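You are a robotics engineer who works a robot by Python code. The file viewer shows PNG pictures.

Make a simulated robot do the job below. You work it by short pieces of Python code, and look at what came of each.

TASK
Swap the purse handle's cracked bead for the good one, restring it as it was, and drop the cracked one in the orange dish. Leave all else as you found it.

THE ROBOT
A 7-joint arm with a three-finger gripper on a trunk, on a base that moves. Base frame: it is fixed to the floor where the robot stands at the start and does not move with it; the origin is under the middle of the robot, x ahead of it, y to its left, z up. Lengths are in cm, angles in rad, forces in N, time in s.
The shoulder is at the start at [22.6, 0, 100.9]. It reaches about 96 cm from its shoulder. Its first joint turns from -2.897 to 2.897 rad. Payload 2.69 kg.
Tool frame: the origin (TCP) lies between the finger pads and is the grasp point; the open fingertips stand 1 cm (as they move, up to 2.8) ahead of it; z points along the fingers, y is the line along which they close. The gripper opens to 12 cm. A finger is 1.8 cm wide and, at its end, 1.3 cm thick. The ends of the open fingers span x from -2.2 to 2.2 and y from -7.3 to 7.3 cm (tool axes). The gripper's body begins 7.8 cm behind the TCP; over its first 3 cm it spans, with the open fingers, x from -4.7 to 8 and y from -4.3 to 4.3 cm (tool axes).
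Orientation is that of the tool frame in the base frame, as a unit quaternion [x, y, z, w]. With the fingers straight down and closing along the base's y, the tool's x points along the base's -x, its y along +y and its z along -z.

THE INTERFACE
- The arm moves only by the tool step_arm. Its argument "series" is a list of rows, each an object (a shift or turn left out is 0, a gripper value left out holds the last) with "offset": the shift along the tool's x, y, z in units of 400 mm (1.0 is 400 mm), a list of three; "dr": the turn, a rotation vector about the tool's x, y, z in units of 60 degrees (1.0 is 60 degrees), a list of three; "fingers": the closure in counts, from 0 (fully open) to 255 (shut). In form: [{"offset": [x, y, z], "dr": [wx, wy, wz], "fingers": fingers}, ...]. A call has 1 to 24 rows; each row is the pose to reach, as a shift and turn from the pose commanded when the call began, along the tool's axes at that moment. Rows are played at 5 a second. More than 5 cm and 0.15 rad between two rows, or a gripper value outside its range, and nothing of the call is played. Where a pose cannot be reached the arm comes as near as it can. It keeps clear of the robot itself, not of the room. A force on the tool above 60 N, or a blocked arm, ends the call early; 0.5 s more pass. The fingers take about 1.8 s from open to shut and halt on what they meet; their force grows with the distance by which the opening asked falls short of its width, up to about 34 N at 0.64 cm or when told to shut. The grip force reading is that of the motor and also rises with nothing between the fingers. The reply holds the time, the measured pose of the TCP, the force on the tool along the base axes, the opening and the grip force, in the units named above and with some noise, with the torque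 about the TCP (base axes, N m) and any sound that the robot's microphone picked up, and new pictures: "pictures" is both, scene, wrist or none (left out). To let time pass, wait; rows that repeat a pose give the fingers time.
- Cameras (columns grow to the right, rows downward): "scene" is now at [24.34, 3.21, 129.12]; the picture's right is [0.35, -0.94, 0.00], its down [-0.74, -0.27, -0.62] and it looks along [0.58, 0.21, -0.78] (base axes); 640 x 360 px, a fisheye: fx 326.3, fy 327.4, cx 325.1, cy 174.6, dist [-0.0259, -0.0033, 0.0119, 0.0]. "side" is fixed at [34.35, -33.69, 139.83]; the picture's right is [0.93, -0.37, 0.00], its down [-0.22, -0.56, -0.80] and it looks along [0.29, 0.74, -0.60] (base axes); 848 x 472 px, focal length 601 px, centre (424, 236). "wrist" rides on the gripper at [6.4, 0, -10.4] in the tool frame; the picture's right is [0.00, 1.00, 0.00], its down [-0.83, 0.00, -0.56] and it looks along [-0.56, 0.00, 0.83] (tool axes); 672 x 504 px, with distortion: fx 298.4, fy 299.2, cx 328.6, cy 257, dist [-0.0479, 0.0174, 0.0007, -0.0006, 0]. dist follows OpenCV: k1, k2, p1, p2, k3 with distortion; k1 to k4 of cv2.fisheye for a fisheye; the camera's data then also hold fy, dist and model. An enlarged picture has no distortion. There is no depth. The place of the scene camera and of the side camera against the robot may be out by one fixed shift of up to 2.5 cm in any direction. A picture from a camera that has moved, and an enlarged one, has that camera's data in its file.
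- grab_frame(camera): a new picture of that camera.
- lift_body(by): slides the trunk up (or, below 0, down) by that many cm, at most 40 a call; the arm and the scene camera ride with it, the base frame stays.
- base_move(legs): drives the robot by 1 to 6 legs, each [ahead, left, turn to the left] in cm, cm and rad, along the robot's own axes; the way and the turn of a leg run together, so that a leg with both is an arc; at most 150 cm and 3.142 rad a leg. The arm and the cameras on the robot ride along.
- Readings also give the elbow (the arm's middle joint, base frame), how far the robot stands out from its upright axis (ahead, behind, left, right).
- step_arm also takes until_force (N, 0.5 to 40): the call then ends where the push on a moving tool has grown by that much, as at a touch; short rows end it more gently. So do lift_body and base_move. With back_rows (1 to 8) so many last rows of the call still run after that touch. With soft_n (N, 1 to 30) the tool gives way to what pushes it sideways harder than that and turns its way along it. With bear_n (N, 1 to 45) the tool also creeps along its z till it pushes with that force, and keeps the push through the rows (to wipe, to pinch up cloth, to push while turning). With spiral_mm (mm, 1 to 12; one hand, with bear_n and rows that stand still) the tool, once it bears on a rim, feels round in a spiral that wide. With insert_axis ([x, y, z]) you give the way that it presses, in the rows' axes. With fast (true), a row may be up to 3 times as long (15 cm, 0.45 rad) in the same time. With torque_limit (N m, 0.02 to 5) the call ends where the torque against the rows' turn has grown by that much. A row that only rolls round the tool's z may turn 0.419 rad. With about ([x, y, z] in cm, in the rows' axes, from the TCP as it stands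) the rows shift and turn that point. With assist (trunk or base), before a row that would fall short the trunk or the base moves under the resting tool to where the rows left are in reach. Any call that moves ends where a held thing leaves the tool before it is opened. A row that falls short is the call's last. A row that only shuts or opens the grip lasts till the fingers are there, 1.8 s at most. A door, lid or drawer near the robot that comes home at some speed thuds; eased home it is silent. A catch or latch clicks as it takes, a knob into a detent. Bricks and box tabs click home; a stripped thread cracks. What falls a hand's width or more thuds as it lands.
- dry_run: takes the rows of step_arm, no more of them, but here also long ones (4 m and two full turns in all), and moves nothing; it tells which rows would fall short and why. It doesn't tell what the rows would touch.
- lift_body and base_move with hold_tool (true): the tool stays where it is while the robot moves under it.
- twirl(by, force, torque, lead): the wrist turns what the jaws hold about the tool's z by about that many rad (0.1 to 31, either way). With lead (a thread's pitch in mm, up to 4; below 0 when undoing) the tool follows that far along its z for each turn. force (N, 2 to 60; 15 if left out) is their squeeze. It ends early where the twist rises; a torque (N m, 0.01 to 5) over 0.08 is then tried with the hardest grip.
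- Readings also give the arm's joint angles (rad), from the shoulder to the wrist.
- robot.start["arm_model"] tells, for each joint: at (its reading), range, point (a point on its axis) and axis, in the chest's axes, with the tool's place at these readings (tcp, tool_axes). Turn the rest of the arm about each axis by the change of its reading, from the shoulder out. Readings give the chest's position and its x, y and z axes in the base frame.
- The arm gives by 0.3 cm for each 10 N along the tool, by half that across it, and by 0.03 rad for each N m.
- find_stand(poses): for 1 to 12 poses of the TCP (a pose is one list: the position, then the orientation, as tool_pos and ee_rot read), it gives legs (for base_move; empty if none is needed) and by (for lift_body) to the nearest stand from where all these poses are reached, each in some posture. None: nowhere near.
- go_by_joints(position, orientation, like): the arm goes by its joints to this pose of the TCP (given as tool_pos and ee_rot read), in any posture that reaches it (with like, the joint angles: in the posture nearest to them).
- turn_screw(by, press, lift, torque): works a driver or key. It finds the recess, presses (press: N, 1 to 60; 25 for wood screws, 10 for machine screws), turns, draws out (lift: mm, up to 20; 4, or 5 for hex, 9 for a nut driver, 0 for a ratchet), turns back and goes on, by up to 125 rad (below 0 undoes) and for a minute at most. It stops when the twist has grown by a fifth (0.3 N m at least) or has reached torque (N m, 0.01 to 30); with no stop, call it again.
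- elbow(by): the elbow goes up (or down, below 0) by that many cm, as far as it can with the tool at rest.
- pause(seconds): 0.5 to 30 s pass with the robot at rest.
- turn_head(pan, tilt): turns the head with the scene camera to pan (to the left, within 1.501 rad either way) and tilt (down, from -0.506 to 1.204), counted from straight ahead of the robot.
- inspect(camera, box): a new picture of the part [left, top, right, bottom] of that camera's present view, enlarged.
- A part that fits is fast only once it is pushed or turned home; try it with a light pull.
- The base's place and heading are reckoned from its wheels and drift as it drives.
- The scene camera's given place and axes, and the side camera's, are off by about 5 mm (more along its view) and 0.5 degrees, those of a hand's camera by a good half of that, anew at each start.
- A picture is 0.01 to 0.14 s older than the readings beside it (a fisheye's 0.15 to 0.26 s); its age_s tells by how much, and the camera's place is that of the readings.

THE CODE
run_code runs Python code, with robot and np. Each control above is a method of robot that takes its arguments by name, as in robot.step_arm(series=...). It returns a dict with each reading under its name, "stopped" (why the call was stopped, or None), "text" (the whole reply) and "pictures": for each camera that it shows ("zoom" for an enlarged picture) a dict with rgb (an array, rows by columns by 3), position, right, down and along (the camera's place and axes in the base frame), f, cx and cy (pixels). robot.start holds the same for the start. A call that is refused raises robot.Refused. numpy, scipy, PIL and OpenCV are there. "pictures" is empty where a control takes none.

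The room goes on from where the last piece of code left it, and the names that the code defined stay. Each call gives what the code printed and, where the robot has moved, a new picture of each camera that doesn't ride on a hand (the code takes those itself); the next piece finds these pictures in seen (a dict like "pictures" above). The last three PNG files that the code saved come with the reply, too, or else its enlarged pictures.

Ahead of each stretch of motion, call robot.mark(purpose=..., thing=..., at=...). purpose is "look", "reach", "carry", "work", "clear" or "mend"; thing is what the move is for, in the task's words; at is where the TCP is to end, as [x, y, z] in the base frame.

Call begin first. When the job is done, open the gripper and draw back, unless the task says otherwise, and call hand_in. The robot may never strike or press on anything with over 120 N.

Request:
begin()

```text
The code runs in /workdir/runs/start0.
t: 0.0
tool_pos: [45.21, 36.61, 94.63]
ee_rot: [0.0, 1.0, -0.001, 0.0]
force: [0.6, 0.0, 0.5]
torque: [0.0, -0.03, 0.0]
opening: 12.02
gripper_force: 0.0
joint angles: [-1.934, 1.564, 1.1, 1.946, -1.749, -2.011, -0.049]
elbow: [12.8, 34.94, 102.29]
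trunk travel left (down, up): [-58.6, 2.7]
robot x, y, heading: [0.26, -0.18, -0.0]
stands out: [49.9, 30.6, 44.8, 30.6]
chest position: [12.64, 0.03, 100.9]
chest axes: [[1.0, 0.0, 0.0], [0.0, 1.0, 0.0], [0.0, 0.0, 1.0]]
head pan, tilt: [0.353, 0.902]
at 0 s; pictures: scene, side
```

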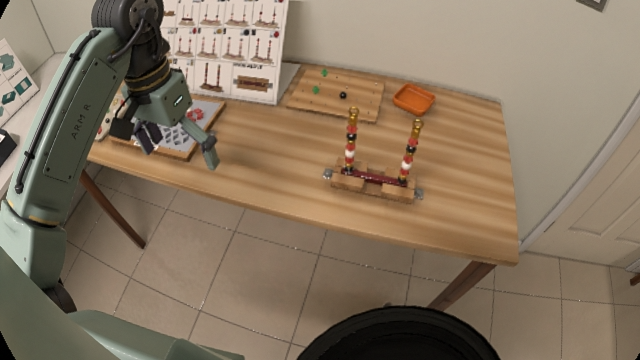

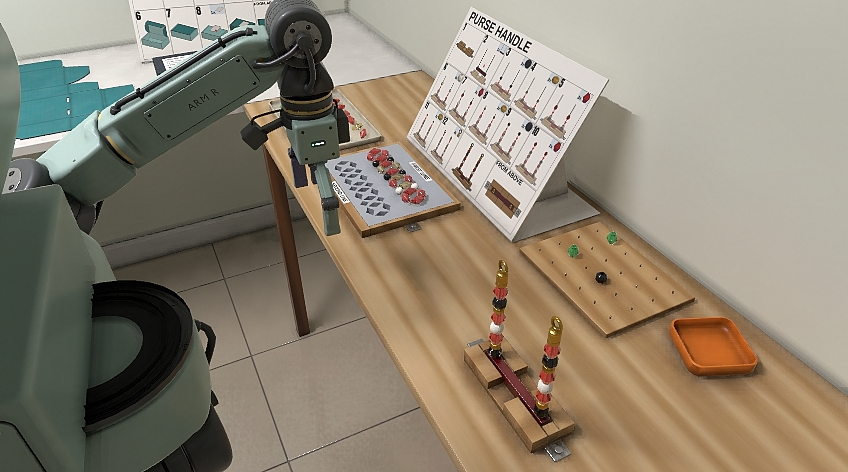

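```python
from PIL import Image
import json
print(robot.start.keys())
print({k:v for k,v in robot.start.items() if k not in('pictures','text')})
def save(p,name):
    Image.fromarray(p['rgb']).save(name)
def meta(p):
    return {k:v for k,v in p.items() if k!='rgb'}
for k,p in robot.start['pictures'].items(): print(k,meta(p))
r=robot.inspect(camera='side',box=[440,245,600,470]); z1=r['pictures']['zoom']; print(meta(z1), z1['rgb'].shape); save(z1,'a.png')
r=robot.inspect(camera='side',box=[400,0,620,240]); z2=r['pictures']['zoom']; save(z2,'b.png')
r=robot.inspect(camera='side',box=[510,205,710,345]); z3=r['pictures']['zoom']; save(z3,'c.png')
```

```text
dict_keys(['stopped', 'text', 't', 'tool_pos', 'ee_rot', 'force', 'torque', 'opening', 'gripper_force', 'joint angles', 'elbow', 'trunk travel left (down, up)', 'robot x, y, heading', 'stands out', 'chest position', 'chest axes', 'head pan, tilt', 'pictures', 'arm_model'])
{'stopped': None, 't': 0.0, 'tool_pos': [45.21, 36.61, 94.63], 'ee_rot': [0.0, 1.0, -0.001, 0.0], 'force': [0.6, 0.0, 0.5], 'torque': [0.0, -0.03, 0.0], 'opening': 12.02, 'gripper_force': 0.0, 'joint angles': [-1.934, 1.564, 1.1, 1.946, -1.749, -2.011, -0.049], 'elbow': [12.8, 34.94, 102.29], 'trunk travel left (down, up)': [-58.6, 2.7], 'robot x, y, heading': [0.26, -0.18, -0.0], 'stands out': [49.9, 30.6, 44.8, 30.6], 'chest position': [12.64, 0.03, 100.9], 'chest axes': [[1.0, 0.0, 0.0], [0.0, 1.0, 0.0], [0.0, 0.0, 1.0]], 'head pan, tilt': [0.353, 0.902], 'arm_model': {'at': [-1.93452, 1.56469, 1.09903, 1.94552, -1.74917, -2.0101, -0.04922], 'range': [[-2.86234, 2.86234], [-1.15192, 2.16421], [-2.56563, 2.56563], [0.03491, 2.56563], [-2.86234, 2.86234], [-2.00713, 2.00713], [-3.00197, 3.00197]], 'point': [[10.0, 0.0, 10.0], [10.0, 0.0, 0.0], [6.16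, 10.09, -0.07], [0.13, 34.77, 1.38], [10.45, 37.74, 6.85], [32.58, 36.64, 17.25], [32.58, 36.64, 10.25]], 'axis': [[0.0, 0.0, -1.0], [0.9346, 0.3557, 0.0], [-0.3557, 0.9346, -0.0061], [0.4266, 0.1565, -0.8908], [0.904, -0.0448, 0.4251], [-0.0495, -0.9988, 0.0001], [-0.0001, -0.0001, -1.0]], 'slides': [False, False, False, False, False, False, False], 'tcp': [32.58, 36.64, -6.29], 'tool_axes': [[-1.0, 0.0003, 0.0001], [0.0003, 1.0, -0.0001], [-0.0001, -0.0001, -1.0]]}}
scene {'position': array([ 24.34,   3.21, 129.12]), 'right': array([ 0.3453, -0.9385,  0.    ]), 'down': array([-0.7364, -0.271 , -0.6199]), 'along': array([ 0.5818,  0.2141, -0.7847]), 'f': 326.3, 'cx': 325.1, 'cy': 174.6, 'fy': 327.4, 'dist': array([-0.0259, -0.0033,  0.0119,  0.    ]), 'model': 'fisheye', 'age_s': 0.209}
wrist {'position': array([ 38.76,  36.57, 104.89]), 'right': array([-0.0046,  1.    , -0.0011]), 'down': array([0.8306, 0.0044, 0.5568]), 'along': array([ 0.5568,  0.0016, -0.8306]), 'f': 298.4, 'cx': 328.6, 'cy': 257.0, 'fy': 299.2, 'dist': array([-0.0479,  0.0174,  0.0007, -0.0006,  0.    ]), 'model': 'radial', 'age_s': 0.022}
side {'position': array([ 34.35, -33.69, 139.83]), 'right': array([ 0.9297, -0.3684,  0.    ]), 'down': array([-0.2218, -0.5598, -0.7984]), 'along': array([ 0.2941,  0.7422, -0.6022]), 'f': 601.4, 'cx': 424.0, 'cy': 236.0, 'age_s': 0.121}
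{'position': array([ 34.35, -33.69, 139.83]), 'right': array([ 0.9297, -0.3684,  0.    ]), 'down': array([-0.2218, -0.5598, -0.7984]), 'along': array([ 0.2941,  0.7422, -0.6022]), 'f': 1261.5, 'cx': 222.6, 'cy': -18.9, 'age_s': 0.121} (472, 848, 3)
at 0 s; pictures: a.png, b.png, c.png
```

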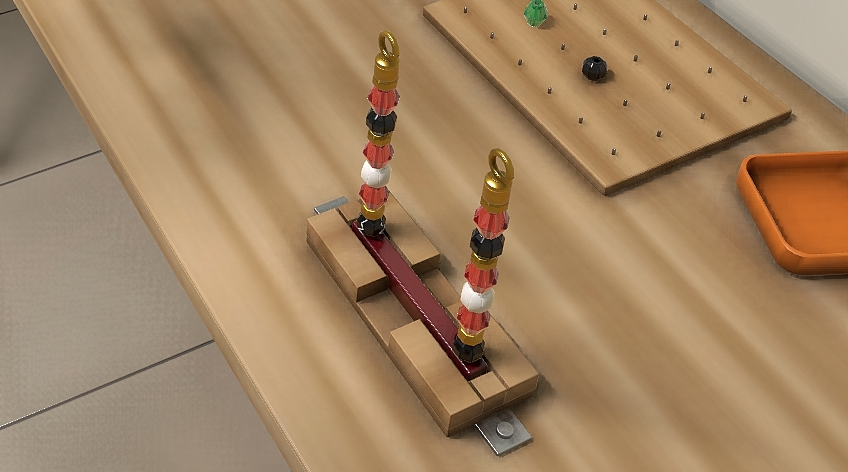

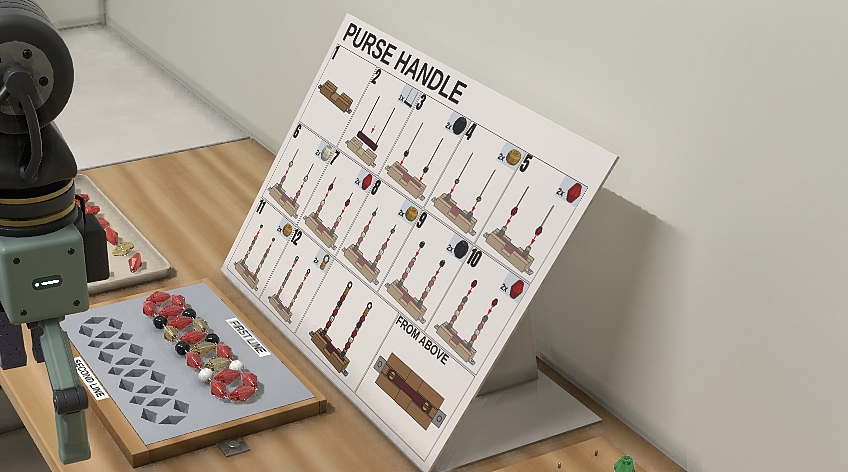

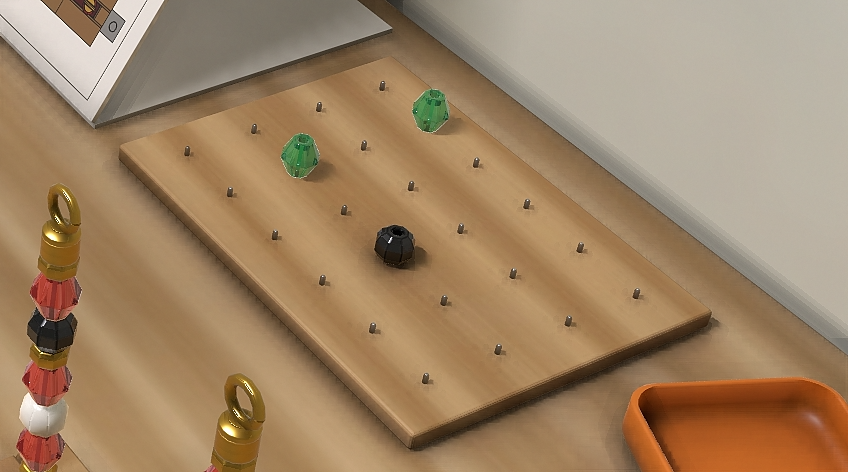

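```python
r=robot.inspect(camera='side',box=[465,305,535,375]); z1=r['pictures']['zoom']; print(meta(z1)); save(z1,'a.png')
r=robot.inspect(camera='side',box=[465,253,535,323]); z2=r['pictures']['zoom']; print(meta(z2));save(z2,'b.png')
r=robot.inspect(camera='side',box=[500,310,590,430]); z3=r['pictures']['zoom']; print(meta(z3));save(z3,'c.png')
```

```text
{'position': array([ 34.35, -33.69, 139.83]), 'right': array([ 0.9297, -0.3684,  0.    ]), 'down': array([-0.2218, -0.5598, -0.7984]), 'along': array([ 0.2941,  0.7422, -0.6022]), 'f': 4055.0, 'cx': -88.5, 'cy': -465.3, 'age_s': 0.121}
{'position': array([ 34.35, -33.69, 139.83]), 'right': array([ 0.9297, -0.3684,  0.    ]), 'down': array([-0.2218, -0.5598, -0.7984]), 'along': array([ 0.2941,  0.7422, -0.6022]), 'f': 4055.0, 'cx': -88.5, 'cy': -114.6, 'age_s': 0.121}
{'position': array([ 34.35, -33.69, 139.83]), 'right': array([ 0.9297, -0.3684,  0.    ]), 'down': array([-0.2218, -0.5598, -0.7984]), 'along': array([ 0.2941,  0.7422, -0.6022]), 'f': 2365.4, 'cx': -51.9, 'cy': -291.1, 'age_s': 0.121}
at 0 s; pictures: a.png, b.png, c.png
```

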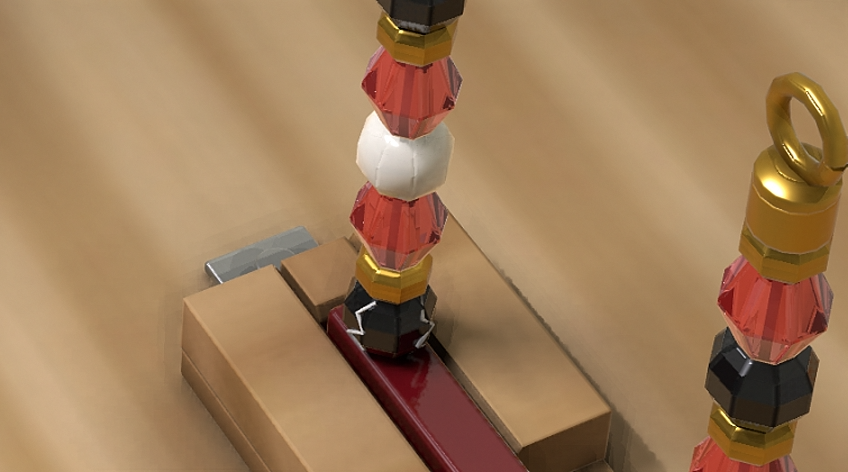

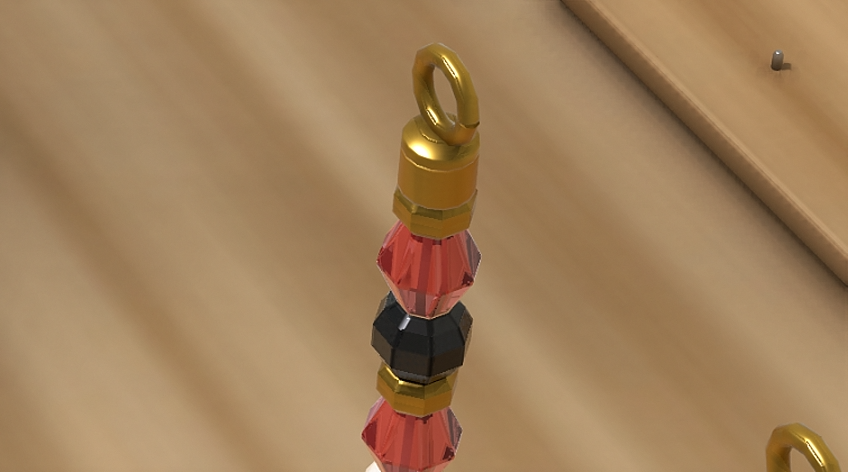

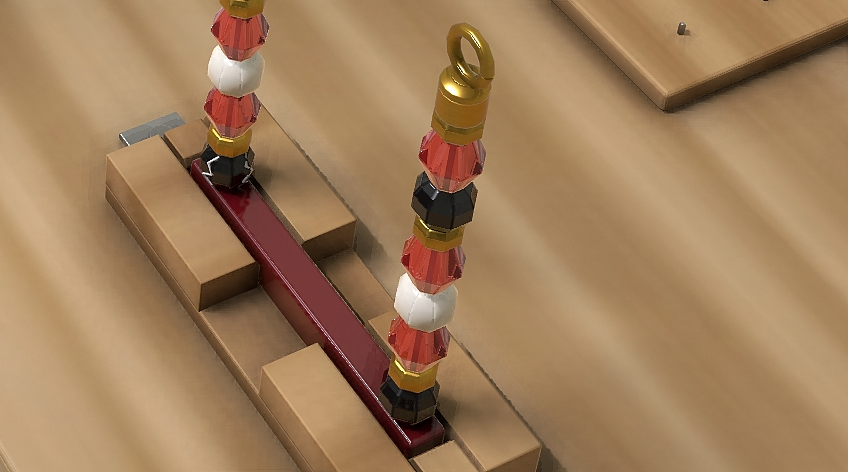

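```python
r=robot.inspect(camera='side',box=[405,85,545,215]); z1=r['pictures']['zoom']; save(z1,'a.png')
r=robot.inspect(camera='scene',box=[160,0,300,110]); z2=r['pictures']['zoom']; print(meta(z2));save(z2,'b.png')
r=robot.inspect(camera='scene',box=[280,55,450,215]); z3=r['pictures']['zoom']; print(meta(z3));save(z3,'c.png')
```

```text
{'position': array([ 24.34,   3.21, 129.12]), 'right': array([ 0.3453, -0.9385,  0.    ]), 'down': array([-0.7364, -0.271 , -0.6199]), 'along': array([ 0.5818,  0.2141, -0.7847]), 'f': 1149.7, 'cx': 729.7, 'cy': 819.8, 'age_s': 0.209}
{'position': array([ 24.34,   3.21, 129.12]), 'right': array([ 0.3453, -0.9385,  0.    ]), 'down': array([-0.7364, -0.271 , -0.6199]), 'along': array([ 0.5818,  0.2141, -0.7847]), 'f': 1116.5, 'cx': 163.4, 'cy': 474.2, 'age_s': 0.209}
at 0 s; pictures: a.png, b.png, c.png
```

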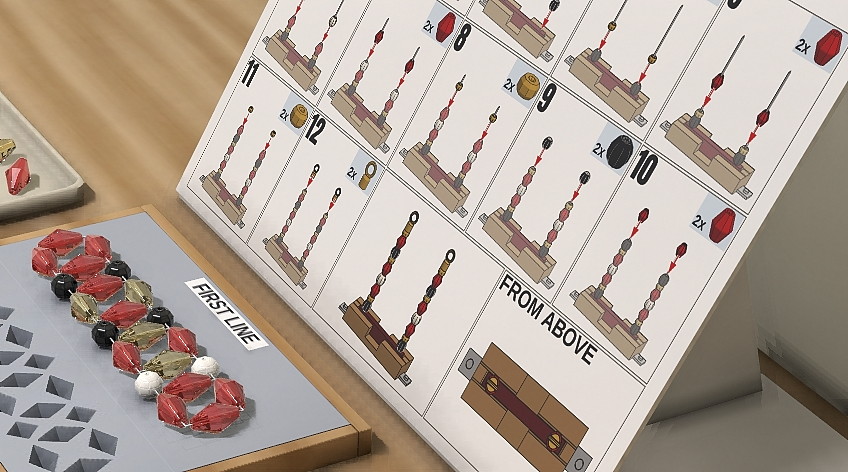

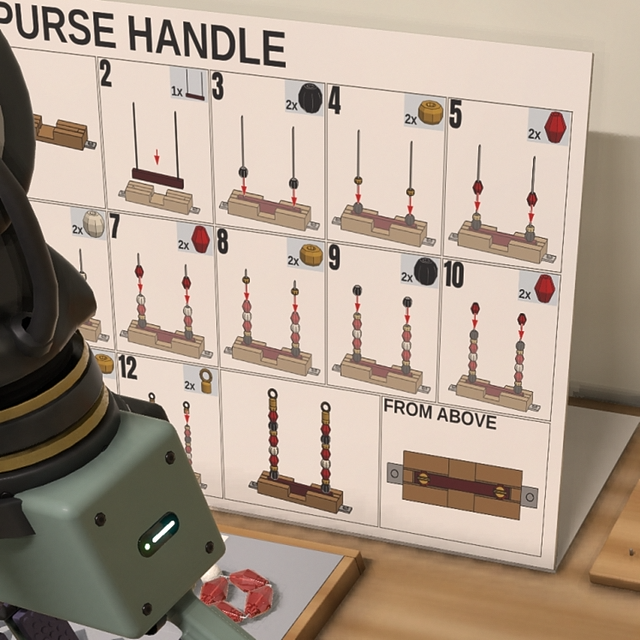

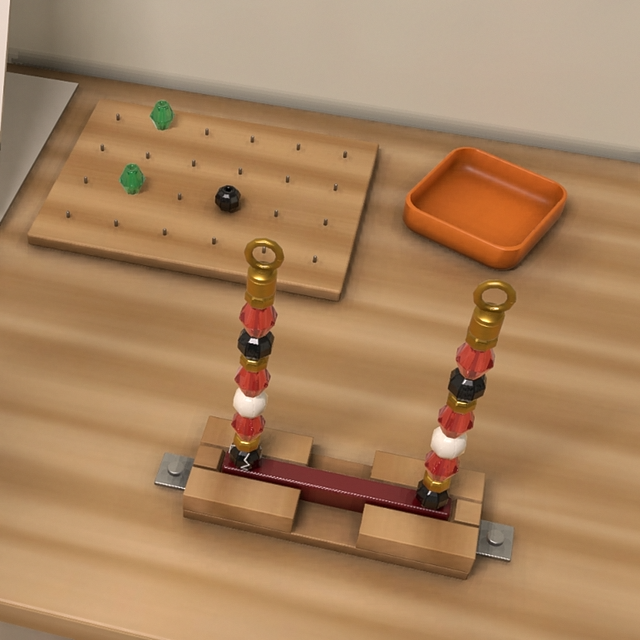

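```python
save(robot.start['pictures']['wrist'],'a.png')
r=robot.inspect(camera='side',box=[428,125,470,170]); z1=r['pictures']['zoom']; save(z1,'b.png')
r=robot.inspect(camera='scene',box=[320,100,390,190]); zs=r['pictures']['zoom']; print(meta(zs));save(zs,'c.png')
```

```text
{'position': array([ 24.34,   3.21, 129.12]), 'right': array([ 0.3453, -0.9385,  0.    ]), 'down': array([-0.7364, -0.271 , -0.6199]), 'along': array([ 0.5818,  0.2141, -0.7847]), 'f': 2259.5, 'cx': 105.8, 'cy': 531.8, 'age_s': 0.209}
at 0 s; pictures: a.png, b.png, c.png
```

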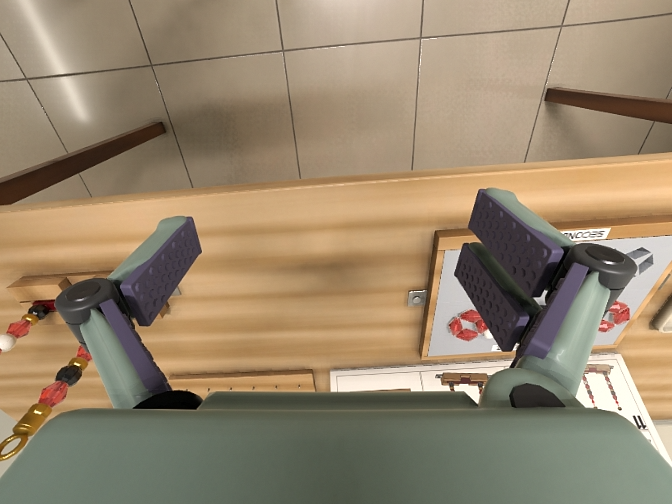

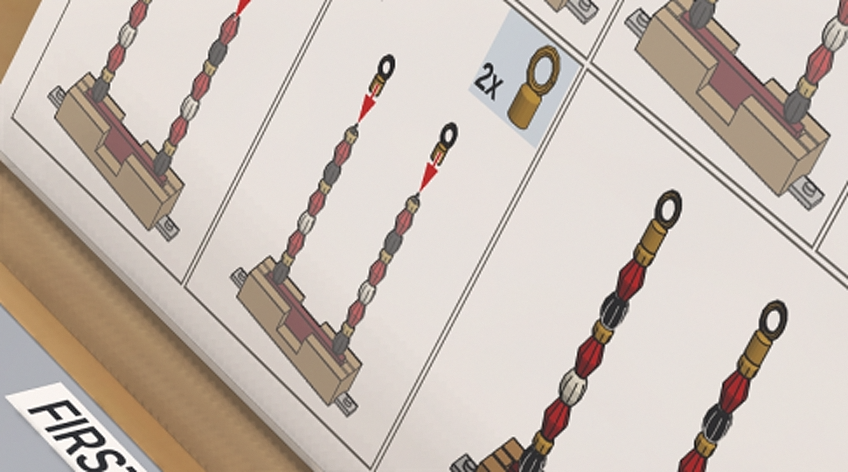

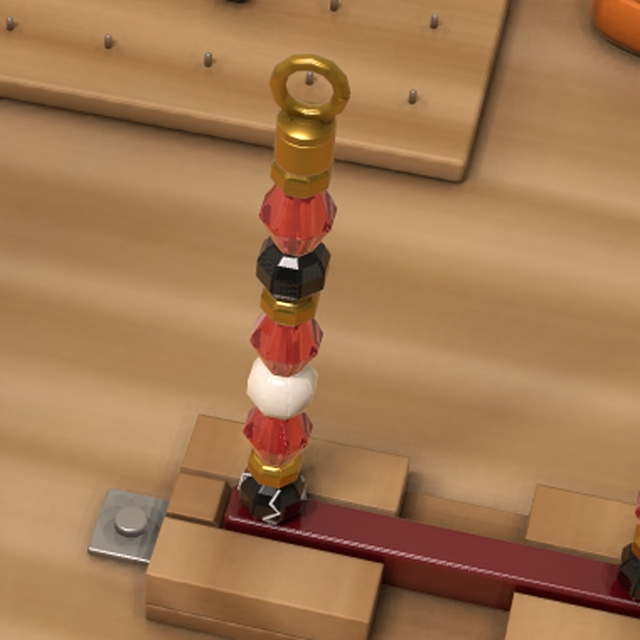

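```python
import cv2
from scipy.spatial.transform import Rotation as R
from scipy.optimize import least_squares
np.set_printoptions(precision=3,suppress=True,linewidth=150)
def camR(c): return np.array([c['right'],c['down'],c['along']],float)
def proj(c,P):
    P=np.atleast_2d(np.array(P,float)); q=(P-c['position'])@camR(c).T
    x=q[:,0]/q[:,2]; y=q[:,1]/q[:,2]; m=c.get('model')
    if m=='fisheye':
        r=np.hypot(x,y); th=np.arctan(r); k=c['dist']; td=th*(1+k[0]*th**2+k[1]*th**4+k[2]*th**6+k[3]*th**8); s=td/np.maximum(r,1e-9); x=x*s;y=y*s
    elif m=='radial':
        k1,k2,p1,p2,k3=c['dist']; r2=x*x+y*y; s=1+k1*r2+k2*r2*r2+k3*r2**3
        x,y=x*s+2*p1*x*y+p2*(r2+2*x*x), y*s+p1*(r2+2*y*y)+2*p2*x*y
    return np.c_[c['f']*x+c['cx'],c.get('fy',c['f'])*y+c['cy']]
def ray(c,uv):
    K=np.array([[c['f'],0,c['cx']],[0,c.get('fy',c['f']),c['cy']],[0,0,1.]]); p=np.array(uv,float).reshape(1,1,2); m=c.get('model')
    if m=='fisheye': x,y=cv2.fisheye.undistortPoints(p,K,np.array(c['dist'],float))[0,0]
    elif m=='radial': x,y=cv2.undistortPoints(p,K,np.array(c['dist'],float))[0,0]
    else: x,y=(uv[0]-c['cx'])/c['f'],(uv[1]-c['cy'])/c['f']
    d=np.array([x,y,1.])@camR(c); return np.array(c['position'],float),d/np.linalg.norm(d)
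def tri(*obs):
    A=np.zeros((3,3));b=np.zeros(3);rs=[ray(c,uv) for c,uv in obs]
    for o,d in rs: M=np.eye(3)-np.outer(d,d);A+=M;b+=M@o
    P=np.linalg.solve(A,b); return P,[round(float(np.linalg.norm(np.cross(P-o,d))),3) for o,d in rs]
def onz(c,uv,z):
    o,d=ray(c,uv); return o+d*(z-o[2])/d[2]
S0=robot.start['pictures']['side'];C0=robot.start['pictures']['scene'];W0=robot.start['pictures']['wrist']
def zc(c,f,cx,cy): return dict(position=c['position'],right=c['right'],down=c['down'],along=c['along'],f=f,cx=cx,cy=cy)
sa=zc(S0,4055.0,-88.5,-465.3); sb=zc(S0,4055.0,-88.5,-114.6); ca=zc(C0,2259.5,105.8,531.8); cb=zc(C0,1116.5,163.4,474.2)
s1=zc(S0,1261.5,222.6,-18.9)
for n,a,b in [('ring',(sb,(446,94)),(ca,(310,88))),('red3',(sb,(429,262)),(ca,(298,216))),('blk',(sb,(422,333)),(ca,(293,269))),('red2',(sa,(411,87)),(ca,(286,342))),('white',(sa,(405,154)),(ca,(282,387))),('red1',(sa,(398,218)),(ca,(278,433))),('crk',(sa,(390,315)),(ca,(273,493))),
  ('ringB',(s1,(501,165)),(cb,(494,297))),('whiteB',(s1,(477,297)),(cb,(449,442))),('good',(s1,(594,68)),(cb,(228,198))),('boardcorner',(s1,(605,190)),(cb,(339,293))),('bolt',(s1,(504,429)),(cb,(496,537))),('peg',(s1,(613,151)),(cb,(315,259)))]:
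    print(n,*tri(a,b))
r=robot.inspect(camera='side',box=[260,110,380,245]); g1=r['pictures']['zoom']; print(meta(g1)); save(g1,'a.png')
r=robot.inspect(camera='scene',box=[110,80,230,180]); g2=r['pictures']['zoom']; print(meta(g2)); save(g2,'b.png')
```

```text
ring [62.477 12.349 95.505] [0.199, 0.199]
red3 [62.496 12.367 91.593] [0.176, 0.176]
blk [62.505 12.379 89.842] [0.156, 0.156]
red2 [62.515 12.388 87.224] [0.166, 0.166]
white [62.543 12.391 85.487] [0.174, 0.174]
red1 [62.521 12.388 83.747] [0.139, 0.139]
crk [62.584 12.382 81.108] [0.18, 0.18]
ringB [63.277  2.139 95.566] [0.155, 0.155]
whiteB [63.327  2.114 85.625] [0.183, 0.183]
good [84.849 20.663 80.102] [0.243, 0.243]
boardcorner [79.386 11.173 78.925] [0.289, 0.289]
bolt [63.645 -1.798 78.798] [0.162, 0.162]
peg [81.454 13.447 79.564] [0.208, 0.208]
{'position': array([ 34.35, -33.69, 139.83]), 'right': array([ 0.93 , -0.368,  0.   ]), 'down': array([-0.222, -0.56 , -0.798]), 'along': array([ 0.294,  0.742, -0.602]), 'f': 2102.6, 'cx': 787.6, 'cy': 440.5, 'age_s': 0.121}
{'position': array([ 24.34,   3.21, 129.12]), 'right': array([ 0.345, -0.939,  0.   ]), 'down': array([-0.736, -0.271, -0.62 ]), 'along': array([ 0.582,  0.214, -0.785]), 'f': 1237.1, 'cx': 1011.8, 'cy': 529.6, 'age_s': 0.209}
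at 0 s; pictures: a.png, b.png
```

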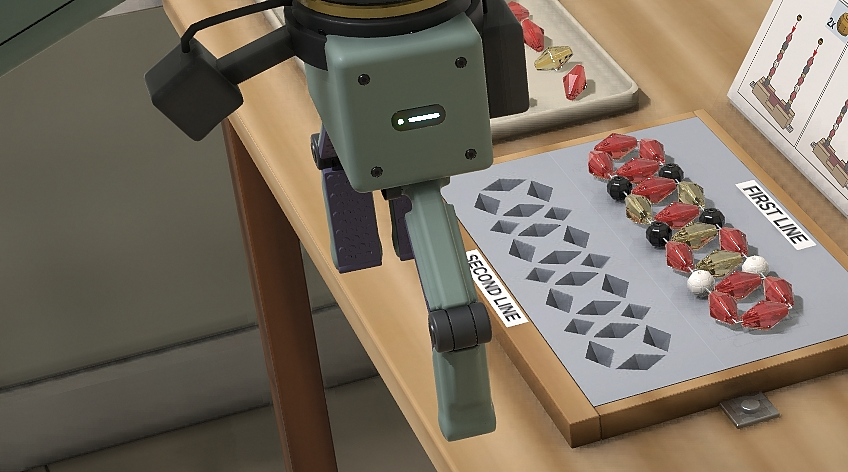

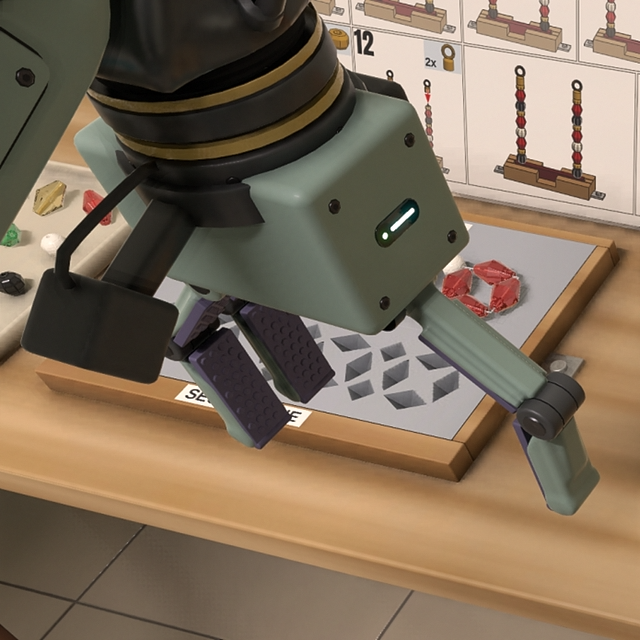

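```python
T0=np.array(robot.start['tool_pos'])
for n,a,b in [('s1',(364,79),(334,206)),('s2',(461,62),(409,139)),('s3',(377,171),(384,303)),('s4',(472,154),(451,236)),('tipA',(448,440),(567,514)),('tipB',(494,431),(598,483)),('f1a',(340,273),(260,447)),('f1b',(382,265),(286,418)),('led',(401,121),(387,236))]:
    P,e=tri((g1,a),(g2,b)); print(n,P,P-T0,e)
r=robot.inspect(camera='wrist',box=[40,190,240,350]); w1=r['pictures']['zoom']; print(meta(w1),w1['rgb'].shape); save(w1,'a.png')
r=robot.inspect(camera='wrist',box=[430,170,650,360]); w2=r['pictures']['zoom']; print(meta(w2)); save(w2,'b.png')
r=robot.inspect(camera='wrist',box=[0,260,220,480]); w3=r['pictures']['zoom']; print(meta(w3)); save(w3,'c.png')
```

```text
s1 [ 44.728  31.097 107.098] [-0.482 -5.513 12.468] [0.265, 0.265]
s2 [ 48.059  31.017 107.166] [ 2.849 -5.593 12.536] [0.279, 0.279]
s3 [ 44.778  31.21  103.453] [-0.432 -5.4    8.823] [0.241, 0.241]
s4 [ 48.166  31.196 103.463] [ 2.956 -5.414  8.833] [0.265, 0.265]
tipA [45.675 28.655 93.234] [ 0.465 -7.955 -1.396] [0.224, 0.224]
tipB [47.322 28.305 93.397] [ 2.112 -8.305 -1.233] [0.185, 0.185]
f1a [44.411 41.657 93.202] [-0.799  5.047 -1.428] [0.284, 0.284]
f1b [46.233 42.138 92.874] [ 1.023  5.528 -1.756] [0.271, 0.271]
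led [ 45.765  30.943 105.347] [ 0.555 -5.667 10.717] [0.239, 0.239]
{'position': array([ 38.76,  36.57, 104.89]), 'right': array([-0.005,  1.   , -0.001]), 'down': array([0.831, 0.004, 0.557]), 'along': array([ 0.557,  0.002, -0.831]), 'f': 916.8, 'cx': 929.4, 'cy': 212.3, 'age_s': 0.022} (506, 672, 3)
{'position': array([ 38.76,  36.57, 104.89]), 'right': array([-0.005,  1.   , -0.001]), 'down': array([0.831, 0.004, 0.557]), 'along': array([ 0.557,  0.002, -0.831]), 'f': 769.0, 'cx': -224.9, 'cy': 232.2, 'age_s': 0.022}
{'position': array([ 38.76,  36.57, 104.89]), 'right': array([-0.005,  1.   , -0.001]), 'down': array([0.831, 0.004, 0.557]), 'along': array([ 0.557,  0.002, -0.831]), 'f': 666.7, 'cx': 797.9, 'cy': -6.3, 'age_s': 0.022}
at 0 s; pictures: a.png, b.png, c.png
```

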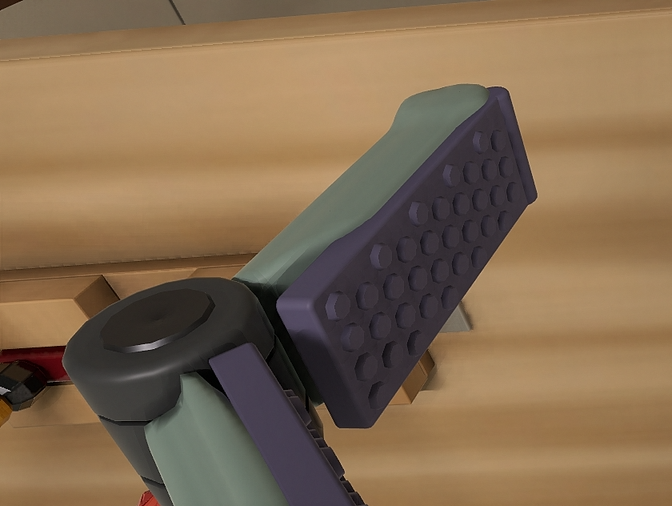

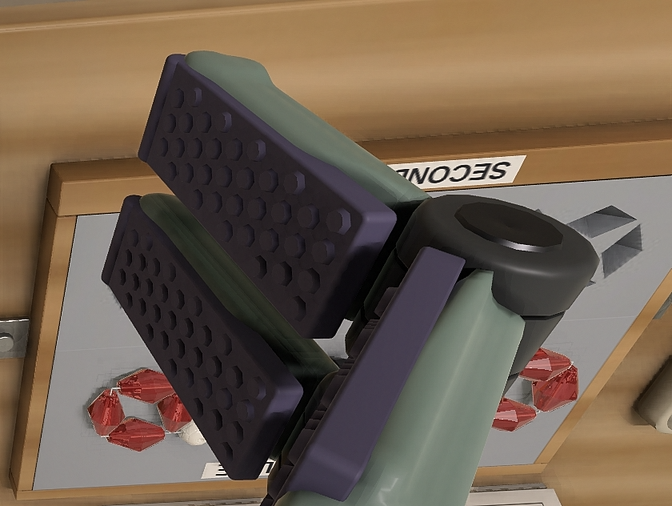

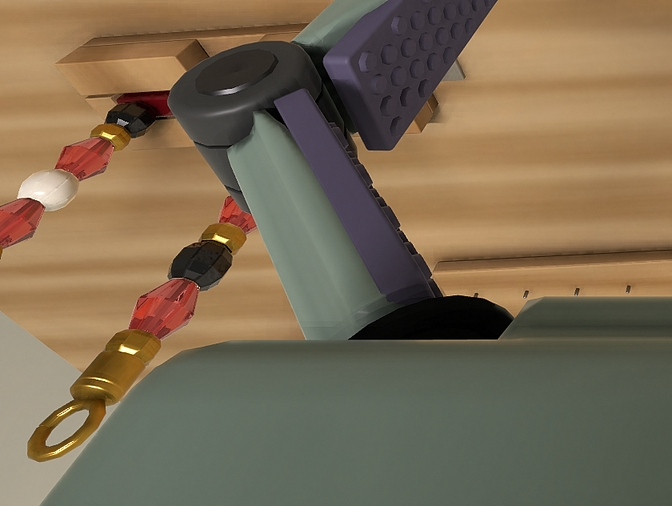

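```python
for i in range(4):
    r=robot.grab_frame(camera='wrist'); print(r['text'].replace('\n',' | ')); p=r['pictures']['wrist']; print(p['position'],p['right'],p['along'])
print(r.keys())
r=robot.inspect(camera='side',box=[580,262,630,296]); z1=r['pictures']['zoom']; print(meta(z1)); save(z1,'a.png')
r=robot.inspect(camera='scene',box=[280,58,390,128]); zp=r['pictures']['zoom']; print(meta(zp)); save(zp,'b.png')
r=robot.inspect(camera='side',box=[515,215,700,340]); zq=r['pictures']['zoom']; print(meta(zq)); save(zq,'c.png')
for n,a in [('ring',(66,430)),('blk',(202,264)),('whiteB',(48,190))]:
    P={'ring':[62.477,12.349,95.505],'blk':[62.505,12.379,89.842],'whiteB':[63.327,2.114,85.625]}[n]
    print(n,a,proj(w3,np.array(P)-[1.25,-1,-0.4]))
```

```text
taken
[ 38.76  36.57 104.89] [-0.005  1.    -0.001] [ 0.557  0.002 -0.831]
taken
[ 38.76  36.57 104.89] [-0.005  1.    -0.001] [ 0.557  0.002 -0.831]
taken
[ 38.76  36.57 104.89] [-0.005  1.    -0.001] [ 0.557  0.002 -0.831]
taken
[ 38.76  36.57 104.89] [-0.005  1.    -0.001] [ 0.557  0.002 -0.831]
dict_keys(['stopped', 'text', 'taken', 'pictures'])
{'position': array([ 34.35, -33.69, 139.83]), 'right': array([ 0.93 , -0.368,  0.   ]), 'down': array([-0.222, -0.56 , -0.798]), 'along': array([ 0.294,  0.742, -0.602]), 'f': 8348.4, 'cx': -2088.7, 'cy': -360.9, 'age_s': 0.121}
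{'position': array([ 24.34,   3.21, 129.12]), 'right': array([ 0.345, -0.939,  0.   ]), 'down': array([-0.736, -0.271, -0.62 ]), 'along': array([ 0.582,  0.214, -0.785]), 'f': 1788.4, 'cx': 261.1, 'cy': 787.2, 'age_s': 0.209}
{'position': array([ 34.35, -33.69, 139.83]), 'right': array([ 0.93 , -0.368,  0.   ]), 'down': array([-0.222, -0.56 , -0.798]), 'along': array([ 0.294,  0.742, -0.602]), 'f': 2270.8, 'cx': -268.9, 'cy': 79.3, 'age_s': 0.121}
ring (66, 430) [[ 18.194 447.056]]
blk (202, 264) [[168.419 275.642]]
whiteB (48, 190) [[ 15.947 196.887]]
at 0 s; pictures: a.png, b.png, c.png
```

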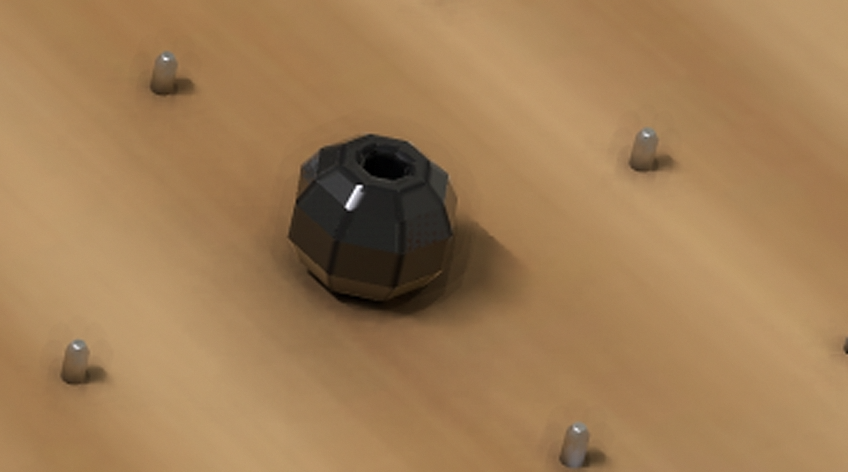

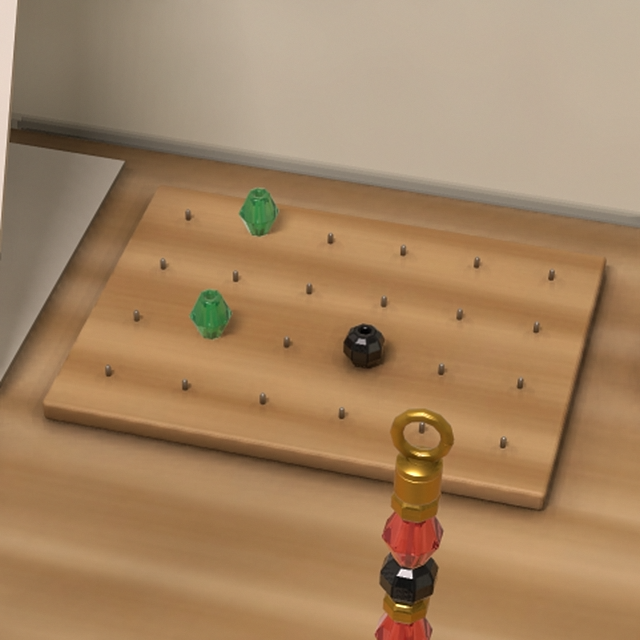

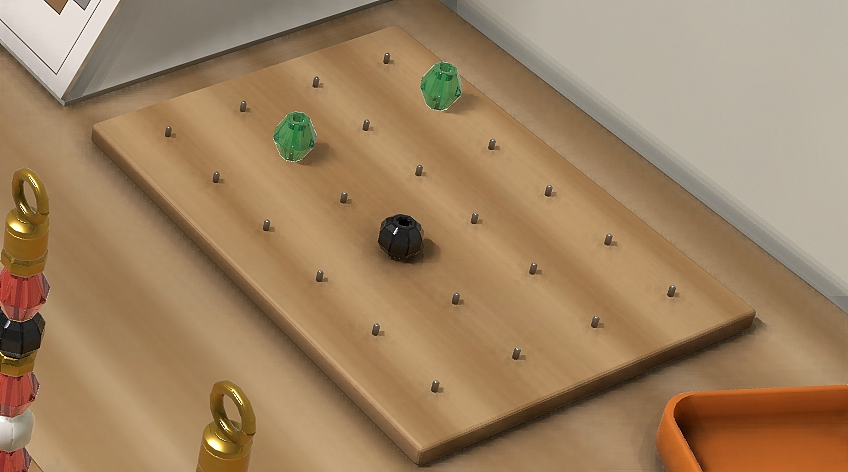

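```python
r=robot.inspect(camera='wrist',box=[270,260,470,400]); w4=r['pictures']['zoom']; print(meta(w4)); save(w4,'a.png')
r=robot.inspect(camera='side',box=[340,170,540,260]); s4=r['pictures']['zoom']; print(meta(s4)); save(s4,'b.png')
r=robot.inspect(camera='scene',box=[170,70,310,175]); c4=r['pictures']['zoom']; print(meta(c4)); save(c4,'c.png')
for P in ([62.477,12.349,95.505],[62.505,12.379,89.842],[63.327,2.114,85.625]): print(proj(W0,np.array(P)-[1.25,-1,-0.4]))
for a in [(66,430),(202,264),(48,190)]:
    o,d=ray(w3,a); print(proj(W0,o+d*20))
```

```text
{'position': array([ 38.76,  36.57, 104.89]), 'right': array([-0.005,  1.   , -0.001]), 'down': array([0.831, 0.004, 0.557]), 'along': array([ 0.557,  0.002, -0.831]), 'f': 986.2, 'cx': 195.5, 'cy': 7.7, 'age_s': 0.022}
{'position': array([ 34.35, -33.69, 139.83]), 'right': array([ 0.93 , -0.368,  0.   ]), 'down': array([-0.222, -0.56 , -0.798]), 'along': array([ 0.294,  0.742, -0.602]), 'f': 2549.8, 'cx': 356.2, 'cy': 325.0, 'age_s': 0.121}
{'position': array([ 24.34,   3.21, 129.12]), 'right': array([ 0.345, -0.939,  0.   ]), 'down': array([-0.736, -0.271, -0.62 ]), 'along': array([ 0.582,  0.214, -0.785]), 'f': 1294.1, 'cx': 700.0, 'cy': 554.3, 'age_s': 0.209}
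[[-11.274 455.34 ]]
[[ 55.009 380.007]]
[[-10.804 345.668]]
[[ 10.383 447.357]]
[[ 69.248 375.074]]
[[  3.159 342.64 ]]
at 0 s; pictures: a.png, b.png, c.png
```

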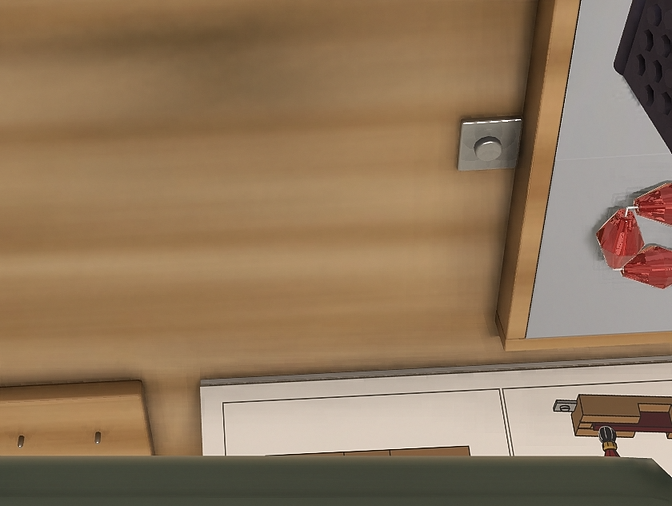

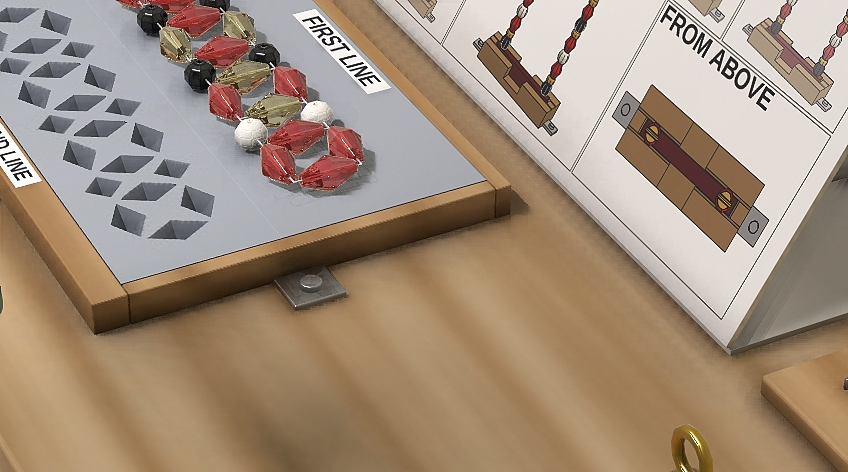

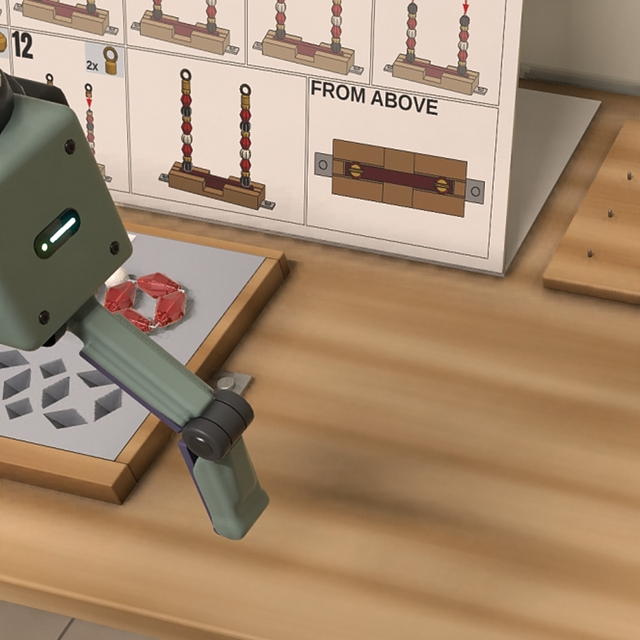

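```python
# obs: name -> list of (camkey, cam, uv)
OB={}
def add(n,*o): OB.setdefault(n,[]).extend(o)
for n,a,b in [('ring',(sb,(446,94)),(ca,(310,88))),('red3',(sb,(429,262)),(ca,(298,216))),('blk',(sb,(422,333)),(ca,(293,269))),('red2',(sa,(411,87)),(ca,(286,342))),('white',(sa,(405,154)),(ca,(282,387))),('red1',(sa,(398,218)),(ca,(278,433))),('crk',(sa,(390,315)),(ca,(273,493))),
  ('ringB',(s1,(501,165)),(cb,(494,297))),('whiteB',(s1,(477,297)),(cb,(449,442))),('boltB',(s1,(504,429)),(cb,(496,537))),
  ('s1',(g1,(364,79)),(g2,(334,206))),('s2',(g1,(461,62)),(g2,(409,139))),('s3',(g1,(377,171)),(g2,(384,303))),('s4',(g1,(472,154)),(g2,(451,236))),
  ('tbolt',(s4,(311,281)),(c4,(226,383))),('cardc',(s4,(722,319)),(c4,(488,258))),('trayc',(s4,(486,181)),(c4,(269,257))),
  ('p05',(zq,(168,131)),(zp,(109,369))),('p04',(zq,(216,176)),(zp,(185,383))),('p03',(zq,(266,224)),(zp,(263,398))),('p02',(zq,(320,275)),(zp,(341,412))),('p00',(zq,(435,385)),(zp,(503,441))),('p30',(zq,(671,290)),(zp,(551,274))),('p35',(zq,(387,58)),(zp,(188,214)))]:
    add(n,('S',)+a,('C',)+b)
add('ring',('W',w3,(66,430)));add('blk',('W',w3,(202,264)));add('whiteB',('W',w3,(48,190)));add('red3',('W',w3,(165,309)))
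add('tbolt',('W',w4,(488,149)));add('cardc',('W',w4,(223,403)));add('trayc',('W',w4,(525,338)));add('p05',('W',w4,(98,438)));add('p04',('W',w4,(21,442)))
for n in ['tbolt','cardc','trayc','p05','p04','ring']:
    o=OB[n]; P,e=tri(*[(c,uv) for k,c,uv in o[:2]]); oo,d=ray(o[2][1],o[2][2]); v=P-oo; print(n,P,'perp off from wrist ray',v-d*(v@d))
def corr(c,dp,dr):
    c2={k:v for k,v in c.items() if k!='rgb'}; Rm=camR(c); Rn=R.from_rotvec(dr).as_matrix()@Rm
    c2['right'],c2['down'],c2['along']=Rn; c2['position']=np.array(c['position'])+np.array(dp)@Rm; return c2
names=list(OB); X0=np.array([tri(*[(c,uv) for k,c,uv in OB[n][:2]])[0]-[1.25,-1,-.4] for n in names])
def fix(k,c,x):
    i={'S':3,'C':9,'W':15}[k]; c2=corr(c,x[i:i+3],x[i+3:i+6])
    if k!='W': c2['position']=c2['position']+x[:3]
    return c2
def res(x):
    P=dict(zip(names,x[21:].reshape(-1,3))); r=[]
    for n in names:
        for k,c,uv in OB[n]: r+=list((proj(fix(k,c,x),P[n])[0]-uv)/1.5)
    r+=list(x[:3]/1.5)
    for i,s in((3,1),(9,1),(15,.6)): r+=list(x[i:i+3]/(.35*s))+list(x[i+3:i+6]/(.006*s))
    r+=[((P['s1'][0]+P['s2'][0]+P['s3'][0]+P['s4'][0])/4-T0[0])/.08,((P['s1'][1]+P['s2'][1]+P['s3'][1]+P['s4'][1])/4-T0[1]+4.3)/.2]
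    return np.array(r)
sol=least_squares(res,np.r_[np.zeros(21),X0.ravel()]); x=sol.x; print(sol.cost); print(x[:3]);print(x[3:21].reshape(3,6))
PP=dict(zip(names,x[21:].reshape(-1,3)))
for n in names: print(n,PP[n],[np.round(proj(fix(k,c,x),PP[n])[0]-uv,1) for k,c,uv in OB[n]])
```

```text
tbolt [63.953 45.807 78.41 ] perp off from wrist ray [ 1.071 -1.45   0.385]
cardc [77.799 36.314 79.272] perp off from wrist ray [ 0.523 -1.609  0.683]
trayc [72.762 48.066 79.833] perp off from wrist ray [ 1.062 -1.83   0.415]
p05 [80.164 30.698 79.494] perp off from wrist ray [ 0.36  -1.617  0.826]
p04 [80.475 27.297 79.474] perp off from wrist ray [ 0.262 -1.489  0.855]
ring [62.477 12.349 95.505] perp off from wrist ray [-0.235 -0.532  0.691]
6.761983947050538
[-0.735  1.56  -0.13 ]
[[-0.011 -0.161 -0.182 -0.001  0.005 -0.001]
 [-0.123  0.127  0.213  0.004  0.001  0.003]
 [-0.112  0.048  0.029  0.002 -0.    -0.002]]
ring [61.379 14.062 95.385] [array([ 0.3, -0.5]), array([-0. ,  0.1]), array([-0.3, -0.8])]
red3 [61.365 14.062 91.51 ] [array([-0.1,  0.2]), array([-0.1, -0.4]), array([-0.1, -0.2])]
blk [61.37  14.077 89.761] [array([-0.3,  1.1]), array([-0.6, -1. ]), array([-0.1,  0.8])]
red2 [61.348 14.06  87.188] [array([-0.1,  0.2]), array([-0. , -0.4])]
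white [61.361 14.054 85.466] [array([ 0.1, -0.2]), array([0. , 0.3])]
red1 [61.332 14.048 83.754] [array([-0.5,  0.8]), array([-0.2, -1.3])]
crk [61.367 14.026 81.131] [array([ 0.3, -0.6]), array([0.1, 1. ])]
ringB [62.28   3.921 95.359] [array([-0.1,  0.1]), array([-0. , -0.1])]
whiteB [62.222  3.845 85.554] [array([ 0.2, -1. ]), array([0.6, 0.7]), array([ 0.1, -0.2])]
boltB [62.562 -0.048 78.682] [array([ 0.5, -0.7]), array([0.1, 0.8])]
s1 [ 43.511  32.325 107.231] [array([ 0. , -0.2]), array([0.1, 0.2])]
s2 [ 46.856  32.359 107.221] [array([ 0.1, -0.4]), array([0.1, 0.3])]
s3 [ 43.526  32.374 103.671] [array([-0. , -0.1]), array([0.1, 0. ])]
s4 [ 46.922  32.477 103.594] [array([ 0.1, -0.4]), array([0.1, 0.4])]
tbolt [62.378 46.858 78.819] [array([-0.4,  0.6]), array([ 0.2, -0.2]), array([0.2, 0.4])]
cardc [76.335 37.746 79.385] [array([-0.2,  0.1]), array([ 0.4, -0.4]), array([ 0.2, -0.1])]
trayc [71.362 49.543 79.86 ] [array([ 0.6, -0.1]), array([-1.4,  0. ]), array([-0.6, -0.2])]
p05 [78.806 32.284 79.463] [array([ 0.1, -0.3]), array([0.1, 0.6]), array([0.1, 0.3])]
p04 [79.103 28.878 79.469] [array([-0.3, -0.1]), array([0.6, 0.3]), array([0.4, 0.3])]
p03 [79.422 25.486 79.418] [array([-0. ,  0.1]), array([-0. , -0.1])]
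p02 [79.84  22.143 79.299] [array([ 0.1, -0.2]), array([0. , 0.2])]
p00 [80.393 15.256 79.339] [array([ 0.2, -0.4]), array([0.1, 0.5])]
p30 [92.21  16.301 79.273] [array([ 0., -0.]), array([0., 0.])]
p35 [90.705 33.419 79.304] [array([-0. ,  0.1]), array([-0. , -0.2])]
at 0 s; pictures: none, as the robot has not moved
```

```python
XCAL=x.copy()
YAW=np.radians(5.0)
EX=np.array([-np.sin(YAW),np.cos(YAW),0]); EY=np.array([np.cos(YAW),np.sin(YAW),0]); EZ=np.array([0,0,1.])
RD=R.from_matrix(np.c_[EX,EY,-EZ])
def tilt(deg): # body leans toward the camera side (tool +x)
    return RD*R.from_rotvec([0,-np.radians(deg),0])
print(tilt(20).as_matrix())
ST=dict(P=np.array(robot.start['tool_pos'],float),R=R.from_quat(robot.start['ee_rot']),F=0,last=robot.start)
def mkrow(P,Rr,F=None):
    d=dict(offset=[float(v) for v in ST['R'].inv().apply(np.array(P)-ST['P'])/40],dr=[float(v) for v in (ST['R'].inv()*Rr).as_rotvec()/np.radians(60)])
    if F is not None: d['fingers']=int(round(F))
    return d
A=np.array([61.36,14.05,0.])
for P,Rr in [(A+[0,0,101],RD),(A+[0,0,86],RD),(A+[0,1,84],tilt(25)),([80.4,15.3,82],RD),([84.3,15.6,82],RD),([88.3,16,82],RD),([87.5,23,82],RD),([88.3,16,92],RD),([79.4,26.5,82],tilt(22)),([85,3,85],tilt(25))]:
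    r=robot.dry_run(series=[mkrow(P,Rr)]); print(P,r['text'])
print(r.keys())
```

```text
[[-0.082  0.996  0.03 ]
 [ 0.936  0.087 -0.341]
 [-0.342  0.    -0.94 ]]
[ 61.36  14.05 101.  ] every row is in reach
[61.36 14.05 86.  ] every row is in reach
[61.36 15.05 84.  ] every row is in reach
[80.4, 15.3, 82] every row is in reach
[84.3, 15.6, 82] every row is in reach
[88.3, 16, 82] every row is in reach
[87.5, 23, 82] every row is in reach
[88.3, 16, 92] every row is in reach
[79.4, 26.5, 82] every row is in reach
[85, 3, 85] every row is in reach
dict_keys(['stopped', 'text', 'every row is in reach', 'pictures'])
at 0 s; pictures: scene, side
```

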